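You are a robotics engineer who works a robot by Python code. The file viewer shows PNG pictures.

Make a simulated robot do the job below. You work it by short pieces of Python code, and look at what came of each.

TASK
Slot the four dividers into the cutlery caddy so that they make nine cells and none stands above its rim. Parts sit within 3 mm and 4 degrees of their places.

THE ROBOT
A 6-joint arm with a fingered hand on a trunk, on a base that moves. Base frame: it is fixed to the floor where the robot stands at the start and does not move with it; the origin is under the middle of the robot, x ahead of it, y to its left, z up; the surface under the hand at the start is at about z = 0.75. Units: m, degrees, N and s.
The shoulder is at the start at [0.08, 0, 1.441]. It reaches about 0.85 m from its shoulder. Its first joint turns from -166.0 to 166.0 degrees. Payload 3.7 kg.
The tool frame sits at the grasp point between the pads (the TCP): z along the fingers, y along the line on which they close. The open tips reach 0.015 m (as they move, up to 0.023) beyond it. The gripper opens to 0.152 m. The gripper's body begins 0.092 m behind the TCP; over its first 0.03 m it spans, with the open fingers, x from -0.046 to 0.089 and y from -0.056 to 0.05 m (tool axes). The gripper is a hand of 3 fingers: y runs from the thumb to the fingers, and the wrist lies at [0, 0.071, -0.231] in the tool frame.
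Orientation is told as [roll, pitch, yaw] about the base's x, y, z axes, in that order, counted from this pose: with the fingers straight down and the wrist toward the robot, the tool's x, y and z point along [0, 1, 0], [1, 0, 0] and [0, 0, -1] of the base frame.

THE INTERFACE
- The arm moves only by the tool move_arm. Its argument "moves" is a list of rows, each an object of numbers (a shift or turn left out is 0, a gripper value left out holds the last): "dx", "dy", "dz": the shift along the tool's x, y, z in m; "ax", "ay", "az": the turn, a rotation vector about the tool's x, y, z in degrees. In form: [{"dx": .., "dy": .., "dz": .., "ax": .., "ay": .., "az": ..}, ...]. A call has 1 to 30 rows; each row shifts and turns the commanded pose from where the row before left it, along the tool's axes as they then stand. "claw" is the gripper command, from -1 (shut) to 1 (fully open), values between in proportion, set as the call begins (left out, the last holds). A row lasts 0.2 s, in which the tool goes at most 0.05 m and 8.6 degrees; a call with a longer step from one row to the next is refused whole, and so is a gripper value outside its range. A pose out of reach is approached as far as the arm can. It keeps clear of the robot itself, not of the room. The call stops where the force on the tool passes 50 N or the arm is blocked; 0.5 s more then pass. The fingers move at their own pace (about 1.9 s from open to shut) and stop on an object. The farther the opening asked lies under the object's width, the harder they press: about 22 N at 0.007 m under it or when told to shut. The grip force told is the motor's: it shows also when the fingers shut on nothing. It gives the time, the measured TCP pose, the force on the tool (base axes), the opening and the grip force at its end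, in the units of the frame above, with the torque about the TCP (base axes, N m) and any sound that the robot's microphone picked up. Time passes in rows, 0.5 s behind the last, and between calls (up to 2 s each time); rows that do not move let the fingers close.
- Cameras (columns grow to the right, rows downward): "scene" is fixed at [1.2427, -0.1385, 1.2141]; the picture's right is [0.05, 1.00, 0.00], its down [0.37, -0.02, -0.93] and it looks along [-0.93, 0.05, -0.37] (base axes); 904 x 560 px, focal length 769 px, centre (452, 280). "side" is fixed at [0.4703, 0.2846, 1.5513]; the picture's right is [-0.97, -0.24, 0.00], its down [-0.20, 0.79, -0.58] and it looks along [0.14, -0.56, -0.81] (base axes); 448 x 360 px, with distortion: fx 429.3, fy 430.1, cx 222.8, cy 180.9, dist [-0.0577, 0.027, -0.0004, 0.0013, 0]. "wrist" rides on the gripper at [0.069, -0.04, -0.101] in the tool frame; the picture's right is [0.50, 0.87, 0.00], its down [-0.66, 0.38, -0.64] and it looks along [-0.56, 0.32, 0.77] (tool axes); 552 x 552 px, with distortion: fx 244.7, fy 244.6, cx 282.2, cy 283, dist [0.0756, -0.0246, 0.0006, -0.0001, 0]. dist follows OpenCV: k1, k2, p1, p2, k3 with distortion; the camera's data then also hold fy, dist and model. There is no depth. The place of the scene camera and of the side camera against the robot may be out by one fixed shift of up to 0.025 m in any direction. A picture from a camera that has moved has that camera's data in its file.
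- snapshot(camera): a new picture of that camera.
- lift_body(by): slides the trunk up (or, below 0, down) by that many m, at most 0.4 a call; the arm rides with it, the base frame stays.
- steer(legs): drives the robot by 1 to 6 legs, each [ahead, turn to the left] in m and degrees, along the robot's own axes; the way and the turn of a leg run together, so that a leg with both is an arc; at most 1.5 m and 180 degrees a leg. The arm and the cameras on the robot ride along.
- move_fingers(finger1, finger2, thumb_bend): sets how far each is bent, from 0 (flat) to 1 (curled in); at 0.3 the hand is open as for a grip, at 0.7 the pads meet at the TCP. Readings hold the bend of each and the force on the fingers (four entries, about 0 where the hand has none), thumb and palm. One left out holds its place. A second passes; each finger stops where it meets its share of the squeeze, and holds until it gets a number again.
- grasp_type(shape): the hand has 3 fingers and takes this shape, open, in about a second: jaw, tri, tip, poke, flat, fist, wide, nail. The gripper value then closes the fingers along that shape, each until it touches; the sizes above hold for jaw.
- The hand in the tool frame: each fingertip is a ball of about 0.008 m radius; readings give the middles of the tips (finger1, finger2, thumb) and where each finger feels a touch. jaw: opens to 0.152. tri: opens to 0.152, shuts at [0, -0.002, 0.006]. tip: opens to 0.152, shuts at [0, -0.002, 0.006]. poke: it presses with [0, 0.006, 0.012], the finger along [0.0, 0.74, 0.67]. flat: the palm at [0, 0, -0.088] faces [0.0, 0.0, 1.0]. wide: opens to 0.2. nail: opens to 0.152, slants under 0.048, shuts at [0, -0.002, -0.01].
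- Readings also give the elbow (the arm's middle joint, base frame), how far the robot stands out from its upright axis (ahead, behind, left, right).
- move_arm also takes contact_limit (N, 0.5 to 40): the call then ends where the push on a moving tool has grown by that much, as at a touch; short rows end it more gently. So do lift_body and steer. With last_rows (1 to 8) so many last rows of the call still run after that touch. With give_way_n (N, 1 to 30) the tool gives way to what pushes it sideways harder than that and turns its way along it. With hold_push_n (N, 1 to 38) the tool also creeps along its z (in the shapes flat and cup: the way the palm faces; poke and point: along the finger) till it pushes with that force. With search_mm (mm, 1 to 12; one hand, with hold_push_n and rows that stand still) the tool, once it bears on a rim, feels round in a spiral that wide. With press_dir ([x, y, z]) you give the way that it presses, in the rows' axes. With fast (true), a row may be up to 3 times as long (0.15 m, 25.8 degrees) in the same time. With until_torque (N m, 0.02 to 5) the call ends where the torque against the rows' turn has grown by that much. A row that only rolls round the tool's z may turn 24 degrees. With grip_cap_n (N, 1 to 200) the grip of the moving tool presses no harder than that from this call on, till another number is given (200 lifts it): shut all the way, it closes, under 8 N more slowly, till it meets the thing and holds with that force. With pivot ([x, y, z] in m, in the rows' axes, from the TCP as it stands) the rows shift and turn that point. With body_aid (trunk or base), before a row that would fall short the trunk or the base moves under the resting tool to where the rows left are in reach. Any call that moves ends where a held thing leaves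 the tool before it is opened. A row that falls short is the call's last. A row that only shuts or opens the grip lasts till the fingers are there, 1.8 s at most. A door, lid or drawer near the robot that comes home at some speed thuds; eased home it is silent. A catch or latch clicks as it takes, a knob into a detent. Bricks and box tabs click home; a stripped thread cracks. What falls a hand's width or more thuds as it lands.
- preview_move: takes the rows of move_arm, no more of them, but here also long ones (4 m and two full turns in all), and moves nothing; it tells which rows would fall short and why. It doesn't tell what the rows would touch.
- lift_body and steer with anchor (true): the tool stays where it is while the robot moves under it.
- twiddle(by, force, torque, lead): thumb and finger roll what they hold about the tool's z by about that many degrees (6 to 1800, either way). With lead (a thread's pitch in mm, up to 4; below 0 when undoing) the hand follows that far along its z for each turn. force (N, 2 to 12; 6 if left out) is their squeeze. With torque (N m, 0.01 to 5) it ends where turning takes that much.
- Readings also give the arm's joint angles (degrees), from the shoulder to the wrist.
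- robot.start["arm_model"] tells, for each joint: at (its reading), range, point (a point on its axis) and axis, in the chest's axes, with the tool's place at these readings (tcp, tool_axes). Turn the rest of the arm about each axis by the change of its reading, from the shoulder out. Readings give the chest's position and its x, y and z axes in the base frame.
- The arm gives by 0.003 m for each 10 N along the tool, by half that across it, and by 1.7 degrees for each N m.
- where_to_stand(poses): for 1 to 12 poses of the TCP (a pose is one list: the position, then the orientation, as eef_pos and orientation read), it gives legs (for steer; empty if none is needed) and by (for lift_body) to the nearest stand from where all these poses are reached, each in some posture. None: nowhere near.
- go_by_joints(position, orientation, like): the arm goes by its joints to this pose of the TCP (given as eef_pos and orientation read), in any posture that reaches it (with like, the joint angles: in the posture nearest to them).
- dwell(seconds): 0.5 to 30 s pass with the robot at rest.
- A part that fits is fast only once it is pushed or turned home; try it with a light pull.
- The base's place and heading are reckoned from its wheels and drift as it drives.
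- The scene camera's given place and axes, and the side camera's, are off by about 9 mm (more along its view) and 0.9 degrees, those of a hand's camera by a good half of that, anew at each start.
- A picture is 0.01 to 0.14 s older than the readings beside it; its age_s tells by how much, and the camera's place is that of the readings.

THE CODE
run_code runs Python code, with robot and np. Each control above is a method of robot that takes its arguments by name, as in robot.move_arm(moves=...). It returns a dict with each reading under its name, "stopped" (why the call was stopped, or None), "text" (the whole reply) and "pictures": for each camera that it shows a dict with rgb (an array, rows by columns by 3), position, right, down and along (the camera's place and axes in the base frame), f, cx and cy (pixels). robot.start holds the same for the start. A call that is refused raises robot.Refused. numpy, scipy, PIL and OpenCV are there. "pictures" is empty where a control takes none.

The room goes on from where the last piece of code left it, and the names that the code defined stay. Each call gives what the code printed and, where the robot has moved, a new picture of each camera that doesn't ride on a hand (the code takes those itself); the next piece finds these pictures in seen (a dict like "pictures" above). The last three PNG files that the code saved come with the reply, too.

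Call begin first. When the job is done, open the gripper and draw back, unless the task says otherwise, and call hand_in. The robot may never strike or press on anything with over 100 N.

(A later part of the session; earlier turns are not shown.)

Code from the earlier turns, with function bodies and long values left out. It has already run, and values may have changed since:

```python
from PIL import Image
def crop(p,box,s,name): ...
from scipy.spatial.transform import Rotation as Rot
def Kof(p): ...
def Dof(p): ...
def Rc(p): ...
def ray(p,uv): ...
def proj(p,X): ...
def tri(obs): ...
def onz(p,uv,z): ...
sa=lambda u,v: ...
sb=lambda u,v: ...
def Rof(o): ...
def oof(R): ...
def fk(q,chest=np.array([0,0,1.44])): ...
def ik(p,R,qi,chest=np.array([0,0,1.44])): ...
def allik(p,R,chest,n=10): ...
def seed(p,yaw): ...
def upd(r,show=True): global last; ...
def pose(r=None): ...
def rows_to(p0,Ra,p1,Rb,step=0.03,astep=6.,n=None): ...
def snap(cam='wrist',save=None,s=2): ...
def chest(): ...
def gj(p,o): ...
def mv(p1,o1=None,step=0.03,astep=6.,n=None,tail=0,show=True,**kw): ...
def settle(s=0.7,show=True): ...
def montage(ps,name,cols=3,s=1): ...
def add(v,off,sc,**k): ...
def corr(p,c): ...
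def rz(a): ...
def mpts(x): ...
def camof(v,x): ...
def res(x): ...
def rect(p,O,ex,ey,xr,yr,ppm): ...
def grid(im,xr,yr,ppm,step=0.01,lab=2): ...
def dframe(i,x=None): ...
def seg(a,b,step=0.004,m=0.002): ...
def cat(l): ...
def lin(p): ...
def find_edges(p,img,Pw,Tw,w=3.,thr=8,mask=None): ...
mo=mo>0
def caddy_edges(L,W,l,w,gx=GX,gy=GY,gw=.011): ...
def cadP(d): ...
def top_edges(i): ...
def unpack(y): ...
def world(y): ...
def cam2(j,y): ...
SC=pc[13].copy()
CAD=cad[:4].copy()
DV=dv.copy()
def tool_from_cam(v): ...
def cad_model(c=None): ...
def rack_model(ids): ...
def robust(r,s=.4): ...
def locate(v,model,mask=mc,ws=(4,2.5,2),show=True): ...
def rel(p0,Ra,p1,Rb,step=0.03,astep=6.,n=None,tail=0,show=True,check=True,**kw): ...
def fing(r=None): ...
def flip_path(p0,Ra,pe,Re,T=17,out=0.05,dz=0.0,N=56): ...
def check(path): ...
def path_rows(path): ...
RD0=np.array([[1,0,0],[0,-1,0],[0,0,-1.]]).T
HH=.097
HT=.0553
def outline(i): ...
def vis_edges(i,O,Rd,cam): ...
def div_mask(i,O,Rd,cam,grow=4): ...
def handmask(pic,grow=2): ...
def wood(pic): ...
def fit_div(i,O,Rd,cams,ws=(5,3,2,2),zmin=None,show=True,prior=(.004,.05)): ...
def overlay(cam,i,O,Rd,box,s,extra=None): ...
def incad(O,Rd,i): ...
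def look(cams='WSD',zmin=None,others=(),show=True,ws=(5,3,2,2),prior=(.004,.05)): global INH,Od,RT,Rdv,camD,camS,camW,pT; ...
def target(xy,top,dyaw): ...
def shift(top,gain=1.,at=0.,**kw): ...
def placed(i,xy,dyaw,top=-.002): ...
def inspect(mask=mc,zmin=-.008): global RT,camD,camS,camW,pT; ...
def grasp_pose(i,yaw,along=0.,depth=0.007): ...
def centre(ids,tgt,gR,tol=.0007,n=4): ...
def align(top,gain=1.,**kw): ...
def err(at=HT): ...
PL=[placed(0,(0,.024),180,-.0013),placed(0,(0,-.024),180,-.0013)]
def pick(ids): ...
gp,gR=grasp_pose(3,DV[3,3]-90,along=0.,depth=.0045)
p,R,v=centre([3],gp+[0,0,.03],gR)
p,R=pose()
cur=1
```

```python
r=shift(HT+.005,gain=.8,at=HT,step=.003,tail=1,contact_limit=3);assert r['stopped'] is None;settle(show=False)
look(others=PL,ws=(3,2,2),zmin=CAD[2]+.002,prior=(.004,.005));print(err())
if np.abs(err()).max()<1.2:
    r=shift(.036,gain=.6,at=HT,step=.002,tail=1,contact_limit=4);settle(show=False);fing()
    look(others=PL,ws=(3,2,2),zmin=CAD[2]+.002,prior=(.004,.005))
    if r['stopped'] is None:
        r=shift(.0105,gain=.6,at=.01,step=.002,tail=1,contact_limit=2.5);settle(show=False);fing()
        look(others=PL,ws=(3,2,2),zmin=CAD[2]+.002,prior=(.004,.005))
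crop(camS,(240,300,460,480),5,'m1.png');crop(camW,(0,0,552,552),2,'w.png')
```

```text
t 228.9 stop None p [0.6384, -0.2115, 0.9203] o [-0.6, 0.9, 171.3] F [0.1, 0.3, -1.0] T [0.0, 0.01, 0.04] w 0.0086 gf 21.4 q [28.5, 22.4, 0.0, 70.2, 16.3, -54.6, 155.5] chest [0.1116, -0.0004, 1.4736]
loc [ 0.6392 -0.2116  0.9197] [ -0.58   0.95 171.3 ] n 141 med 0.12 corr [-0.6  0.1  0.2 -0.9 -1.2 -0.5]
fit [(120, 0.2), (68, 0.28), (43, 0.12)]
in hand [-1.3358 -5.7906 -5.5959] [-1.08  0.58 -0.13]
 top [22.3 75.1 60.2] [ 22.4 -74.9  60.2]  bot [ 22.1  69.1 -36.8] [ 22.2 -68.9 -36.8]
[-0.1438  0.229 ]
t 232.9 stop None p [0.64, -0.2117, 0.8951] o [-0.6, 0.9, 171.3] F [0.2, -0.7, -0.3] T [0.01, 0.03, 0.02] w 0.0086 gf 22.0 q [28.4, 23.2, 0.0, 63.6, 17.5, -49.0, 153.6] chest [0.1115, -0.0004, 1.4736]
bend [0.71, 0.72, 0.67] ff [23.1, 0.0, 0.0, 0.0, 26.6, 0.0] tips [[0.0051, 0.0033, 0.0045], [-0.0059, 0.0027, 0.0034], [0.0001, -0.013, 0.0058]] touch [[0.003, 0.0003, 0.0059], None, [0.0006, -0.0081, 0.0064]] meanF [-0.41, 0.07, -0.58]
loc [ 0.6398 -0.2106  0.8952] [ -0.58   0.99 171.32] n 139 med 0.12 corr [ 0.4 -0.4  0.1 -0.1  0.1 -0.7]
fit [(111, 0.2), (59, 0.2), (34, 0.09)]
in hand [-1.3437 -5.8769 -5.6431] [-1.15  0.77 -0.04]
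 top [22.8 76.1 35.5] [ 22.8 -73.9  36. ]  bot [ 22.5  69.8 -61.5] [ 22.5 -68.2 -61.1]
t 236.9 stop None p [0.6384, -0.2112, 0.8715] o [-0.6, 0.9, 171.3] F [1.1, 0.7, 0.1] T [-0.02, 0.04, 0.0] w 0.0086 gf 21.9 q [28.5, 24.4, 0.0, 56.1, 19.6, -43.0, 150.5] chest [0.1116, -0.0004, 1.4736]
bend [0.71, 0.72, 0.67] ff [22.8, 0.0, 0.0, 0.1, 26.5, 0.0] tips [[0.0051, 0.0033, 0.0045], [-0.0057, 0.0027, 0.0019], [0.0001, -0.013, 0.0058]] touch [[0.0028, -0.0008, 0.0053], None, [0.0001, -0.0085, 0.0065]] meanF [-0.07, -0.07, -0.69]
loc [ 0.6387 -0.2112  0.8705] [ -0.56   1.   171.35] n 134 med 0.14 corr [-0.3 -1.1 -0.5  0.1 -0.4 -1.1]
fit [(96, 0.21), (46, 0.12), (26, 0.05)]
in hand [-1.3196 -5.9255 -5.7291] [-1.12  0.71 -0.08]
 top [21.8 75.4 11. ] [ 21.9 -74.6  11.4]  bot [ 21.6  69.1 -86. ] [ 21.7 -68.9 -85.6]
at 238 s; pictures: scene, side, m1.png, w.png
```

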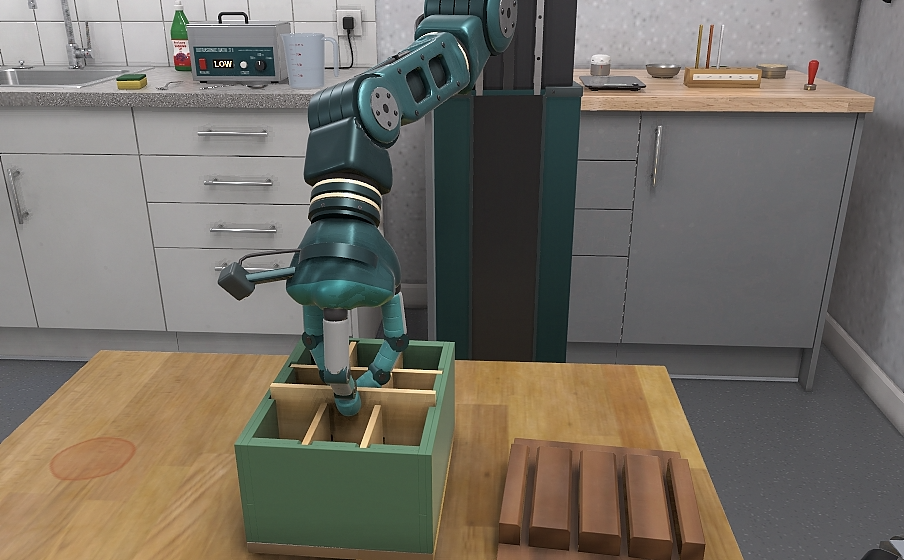

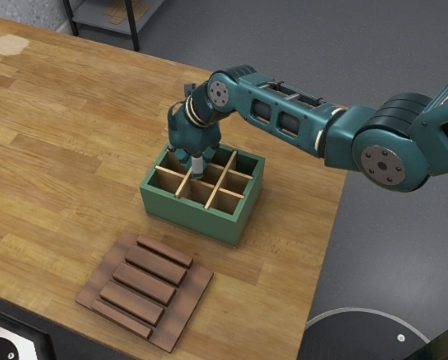

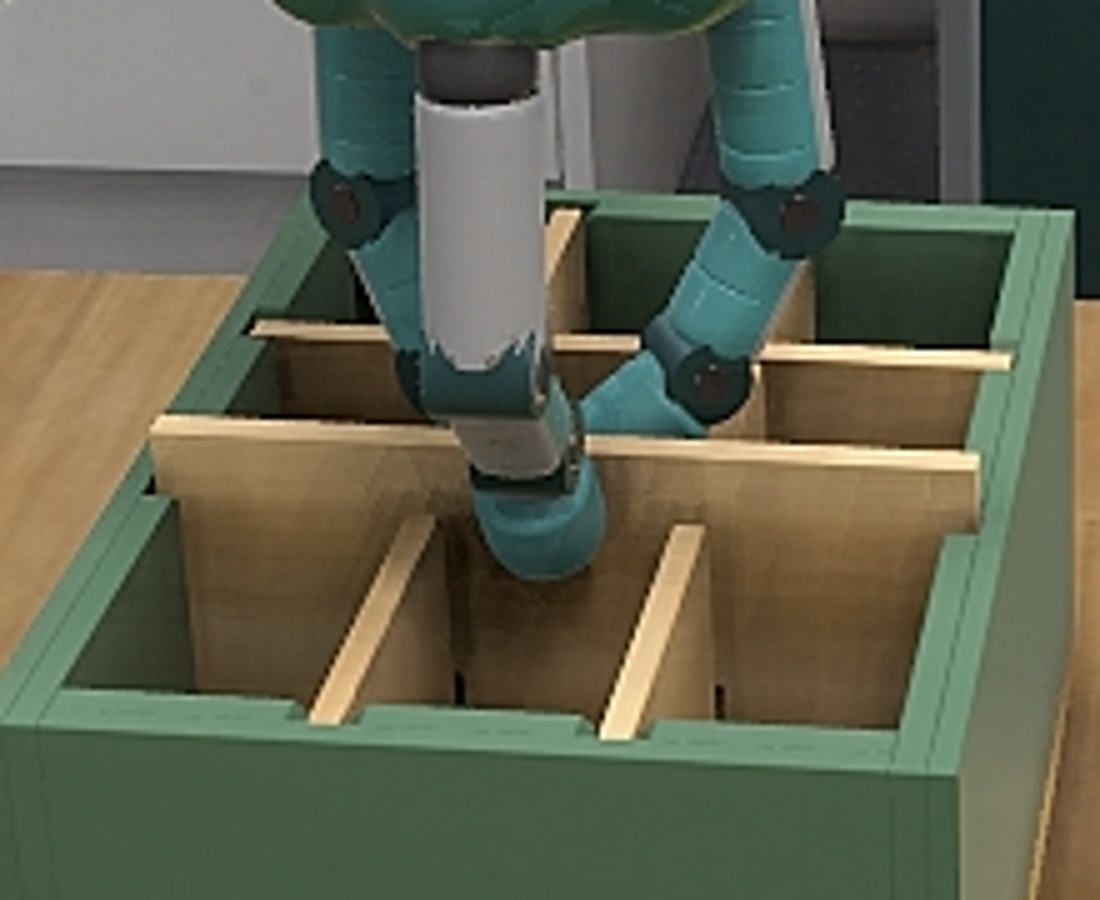

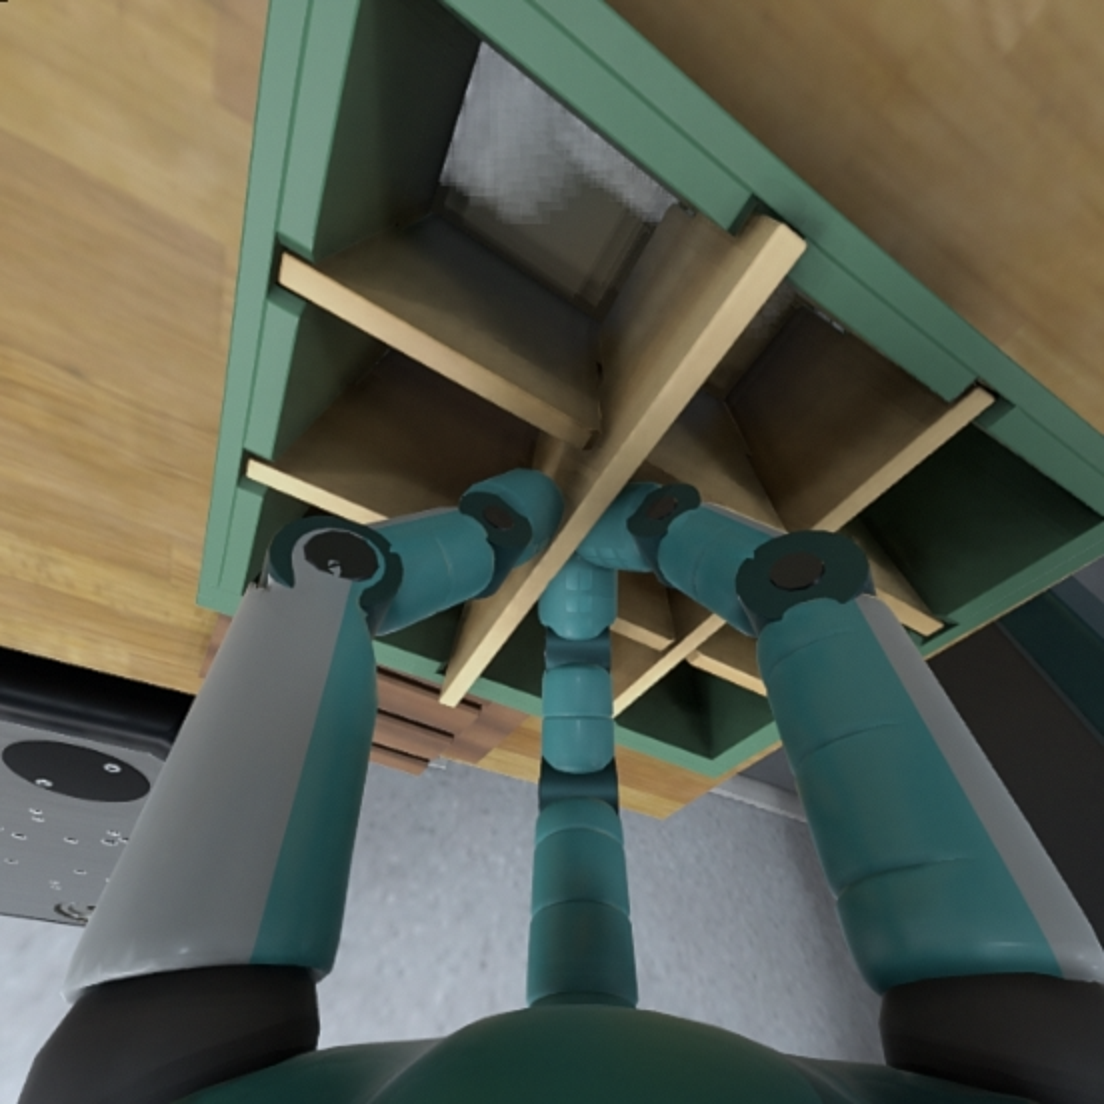

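```python
r=upd(robot.move_fingers(thumb_bend=0.63));print([l for l in r['text'].split('\n') if 'sound' in l]);settle(show=False);fing()
v=snap(save='w.png');sc=snap('scene');crop(sc,(240,300,460,480),5,'m1.png')
```

```text
t 238.6 stop None p [0.6384, -0.2112, 0.8716] o [-0.6, 1.0, 171.3] F [0.8, -0.1, -0.5] T [0.01, 0.01, -0.02] w 0.0121 gf 0.0 q [28.5, 24.3, 0.0, 56.2, 19.6, -43.1, 150.6] chest [0.1116, -0.0004, 1.4736]
[]
bend [0.7, 0.71, 0.63] ff [0.0, 0.0, 0.0, 0.1, 0.1, 0.0] tips [[0.007, 0.0048, 0.0054], [-0.0063, 0.0042, 0.0028], [-0.0003, -0.0223, 0.0063]] touch None meanF [-0.05, 0.33, 0.01]
at 239 s; pictures: scene, side, w.png, m1.png
```

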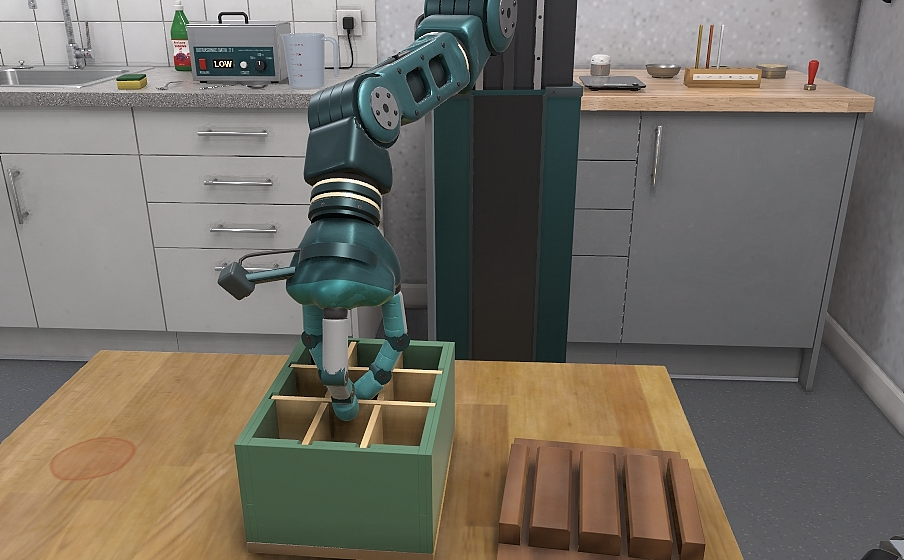

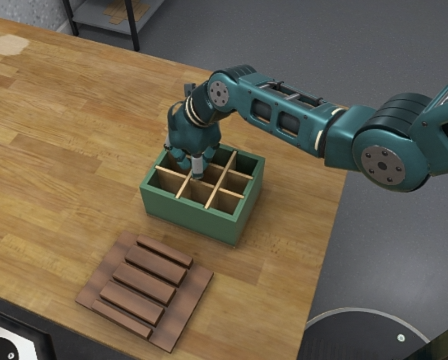

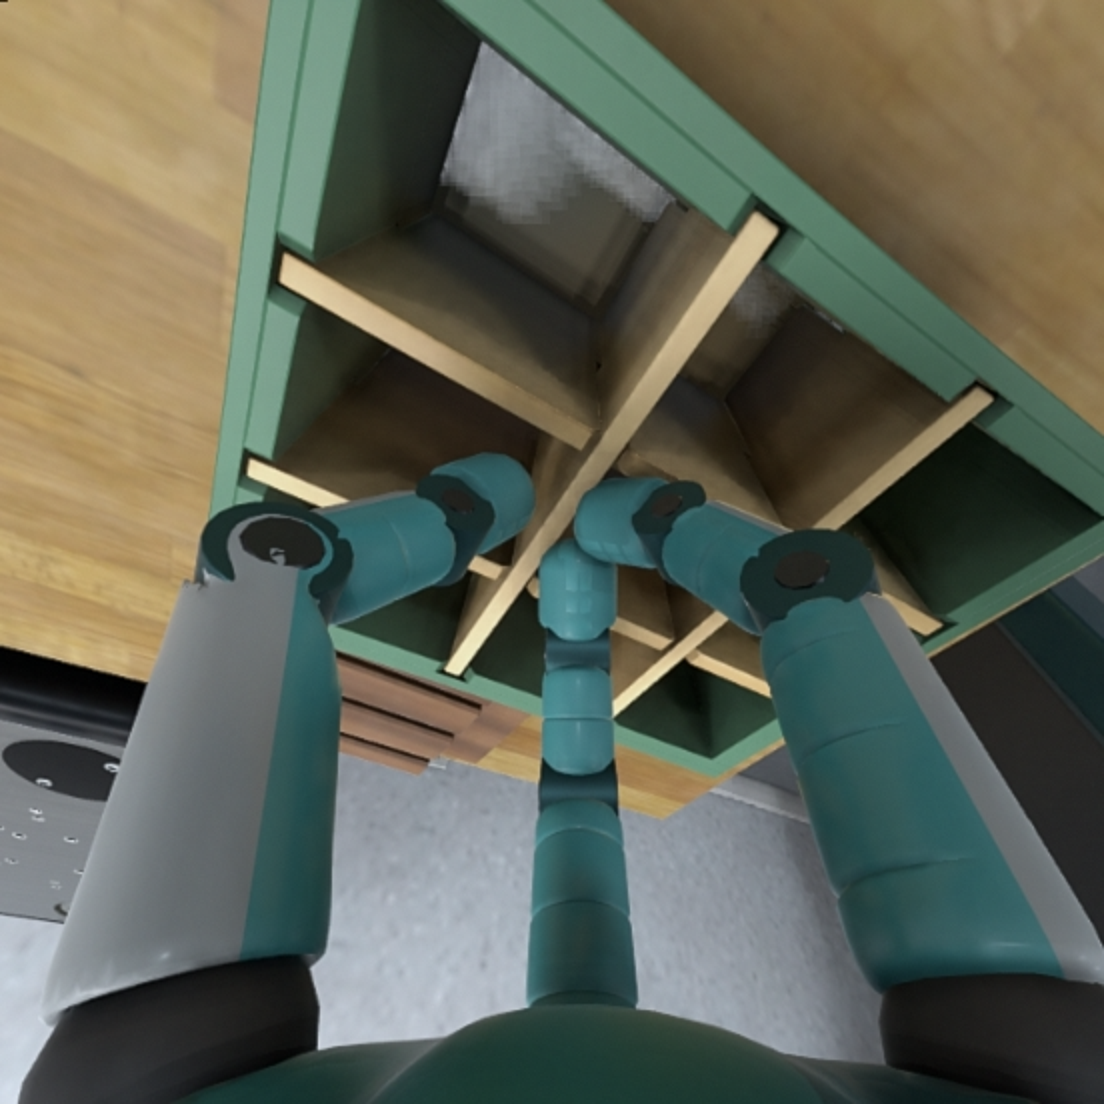

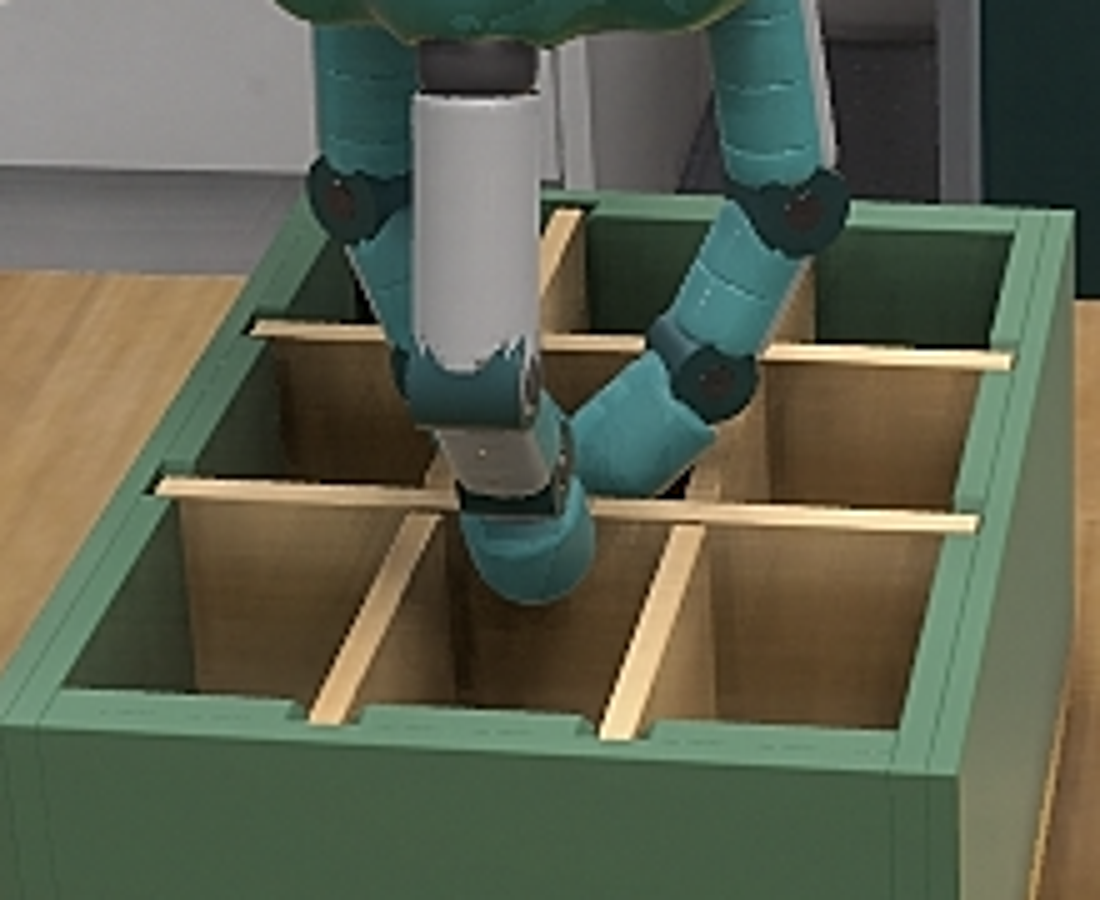

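```python
p,R=pose();mv(p+[-.001,0,.03],step=.005,contact_limit=4)
mv([.625,-.215,.975],[0,0,171.4],step=.02)
upd(robot.move_arm(moves=[dict(dx=0.)]*8,claw=1));settle(show=False)
PL.append(placed(1,(.022,0),-90,-.0013))
inspect(mask=mo)
Rk=rz(CAD[3]);xr=(-.11,.11);yr=(-.09,.09)
Image.fromarray(grid(rect(camW,CAD[:3]-[0,0,.001],Rk[:,0],Rk[:,1],xr,yr,5000),xr,yr,5000,lab=1)).save('m1.png')
mv([.57,-.25,1.10],[0,0,175],step=.025);settle(2)
sc=snap('scene');crop(sc,(220,320,480,480),5,'m2.png')
e,n,ok=find_edges(corr(sc,SC),lin(sc),*cad_model(),2.);print('caddy rim shift px',np.median(np.abs(((proj(corr(sc,SC),cad_model()[0][ok])-e[ok])*n[ok]).sum(1))))
```

```text
t 241.1 stop None p [0.6364, -0.2114, 0.901] o [-0.6, 1.0, 171.3] F [0.1, -0.1, 0.5] T [0.01, 0.02, 0.02] w 0.0119 gf 0.0 q [28.7, 22.5, 0.0, 65.8, 17.4, -50.6, 153.8] chest [0.1115, -0.0003, 1.4736]
t 242.3 stop None p [0.6263, -0.2156, 0.9739] o [0.2, 0.3, 171.3] F [-0.7, -0.6, -0.9] T [-0.01, 0.02, 0.01] w 0.0119 gf 0.0 q [29.4, 21.1, 0.0, 84.3, 14.1, -67.6, 158.4] chest [0.1112, -0.0002, 1.4736]
t 245.7 stop None p [0.6266, -0.2156, 0.9734] o [0.2, 0.2, 171.3] F [0.2, 0.3, 0.2] T [-0.04, -0.01, 0.03] w 0.1512 gf 0.1 q [29.4, 21.2, 0.0, 84.1, 14.1, -67.6, 158.4] chest [0.1115, -0.0004, 1.4736]
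loc [ 0.6254 -0.2157  0.9737] [  0.15   0.08 171.35] n 238 med 0.08 corr [ 1.1 -0.6  0.4  0.  -1.3  0.6]
fit [(122, 0.05), (120, 0.11), (63, 0.12)]
 top [94.9 24.1 -1.1] [-95.1  24.2  -1.3]  bot [ 89.   24.1 -98.1] [-89.   24.2 -98.3]
fit [(121, 0.11), (119, 0.1), (56, 0.16)]
 top [ 94.8 -24.2  -1.1] [-95.2 -24.2  -1.4]  bot [ 89.  -24.2 -98.1] [-89.  -24.2 -98.3]
fit [(110, 0.07), (51, 0.15), (59, 0.06)]
 top [-37.7  74.8  -1.1] [-37.7 -75.2  -1.1]  bot [-37.7  68.8 -98.1] [-37.7 -69.2 -98.1]
fit [(109, 0.08), (82, 0.13), (39, 0.06)]
 top [22.5 75.3 -1.2] [ 22.4 -74.7  -1.1]  bot [ 22.4  69.3 -98.2] [ 22.4 -68.7 -98.1]
t 248.1 stop None p [0.5698, -0.2499, 1.1017] o [-0.3, -0.3, 175.2] F [-0.1, 0.9, -0.7] T [0.02, -0.01, -0.01] w 0.1512 gf 0.0 q [38.6, 25.3, 0.0, 107.1, 21.2, -97.3, 155.8] chest [0.1114, -0.0006, 1.4736]
t 250.1 stop None p [0.5703, -0.2496, 1.1013] o [-0.3, -0.4, 175.2] F [1.0, -0.3, 0.1] T [0.03, 0.0, 0.03] w 0.1512 gf 0.1 q [38.6, 25.4, 0.0, 107.0, 21.1, -97.3, 155.9] chest [0.1115, -0.0004, 1.4736]
caddy rim shift px 0.09718153999422366
at 250 s; pictures: scene, side, m1.png, m2.png
```

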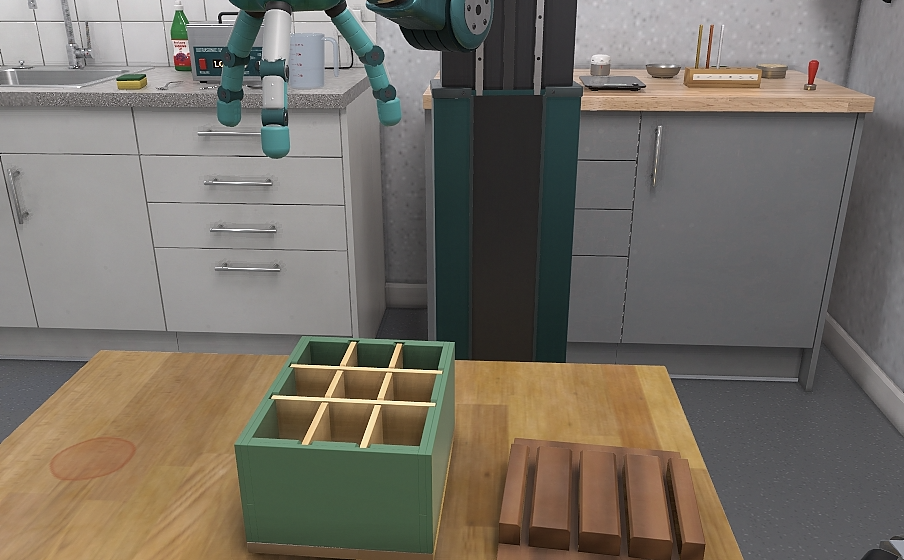

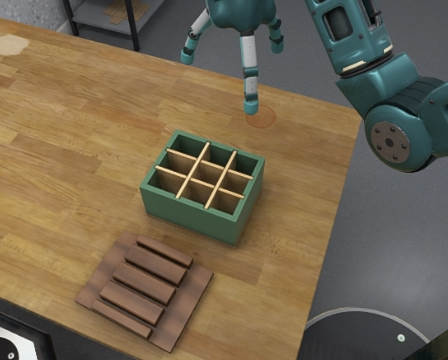

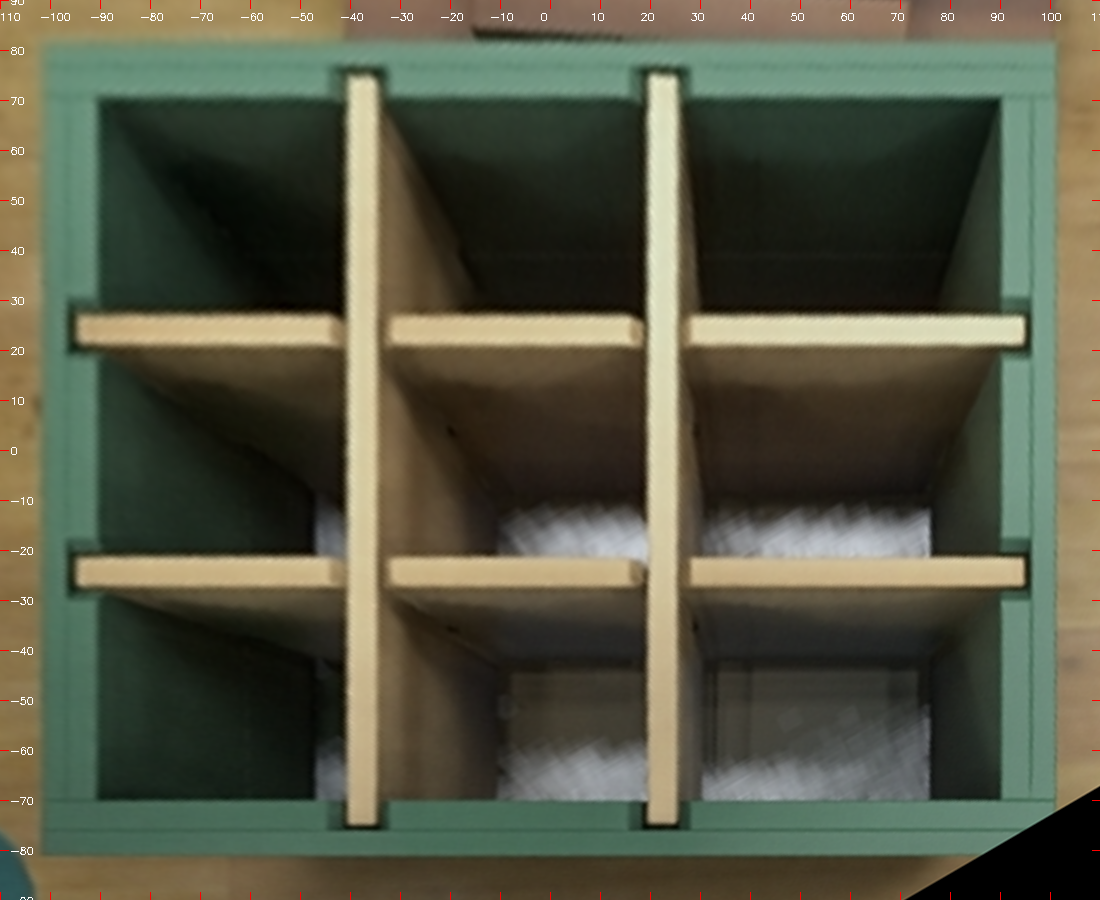

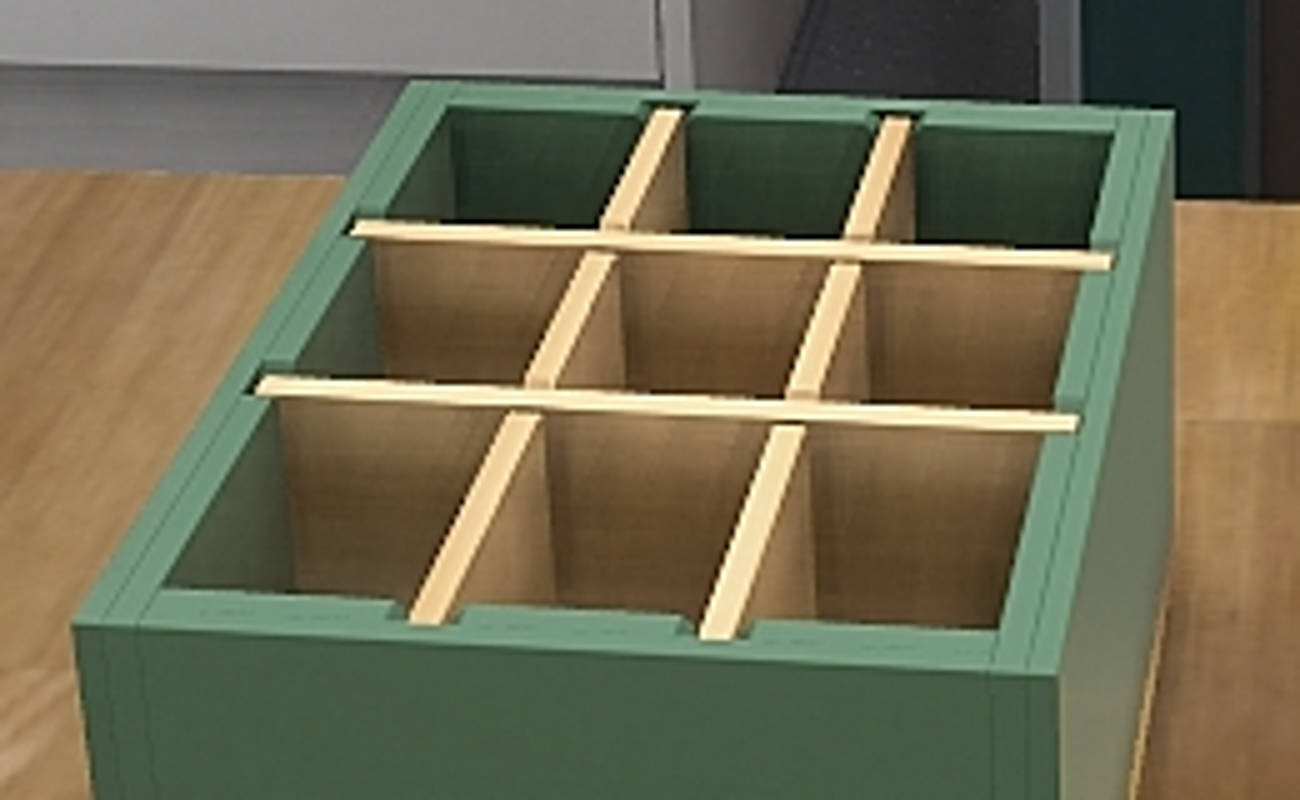

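Request:
hand_in()

```text
Handed in.
```

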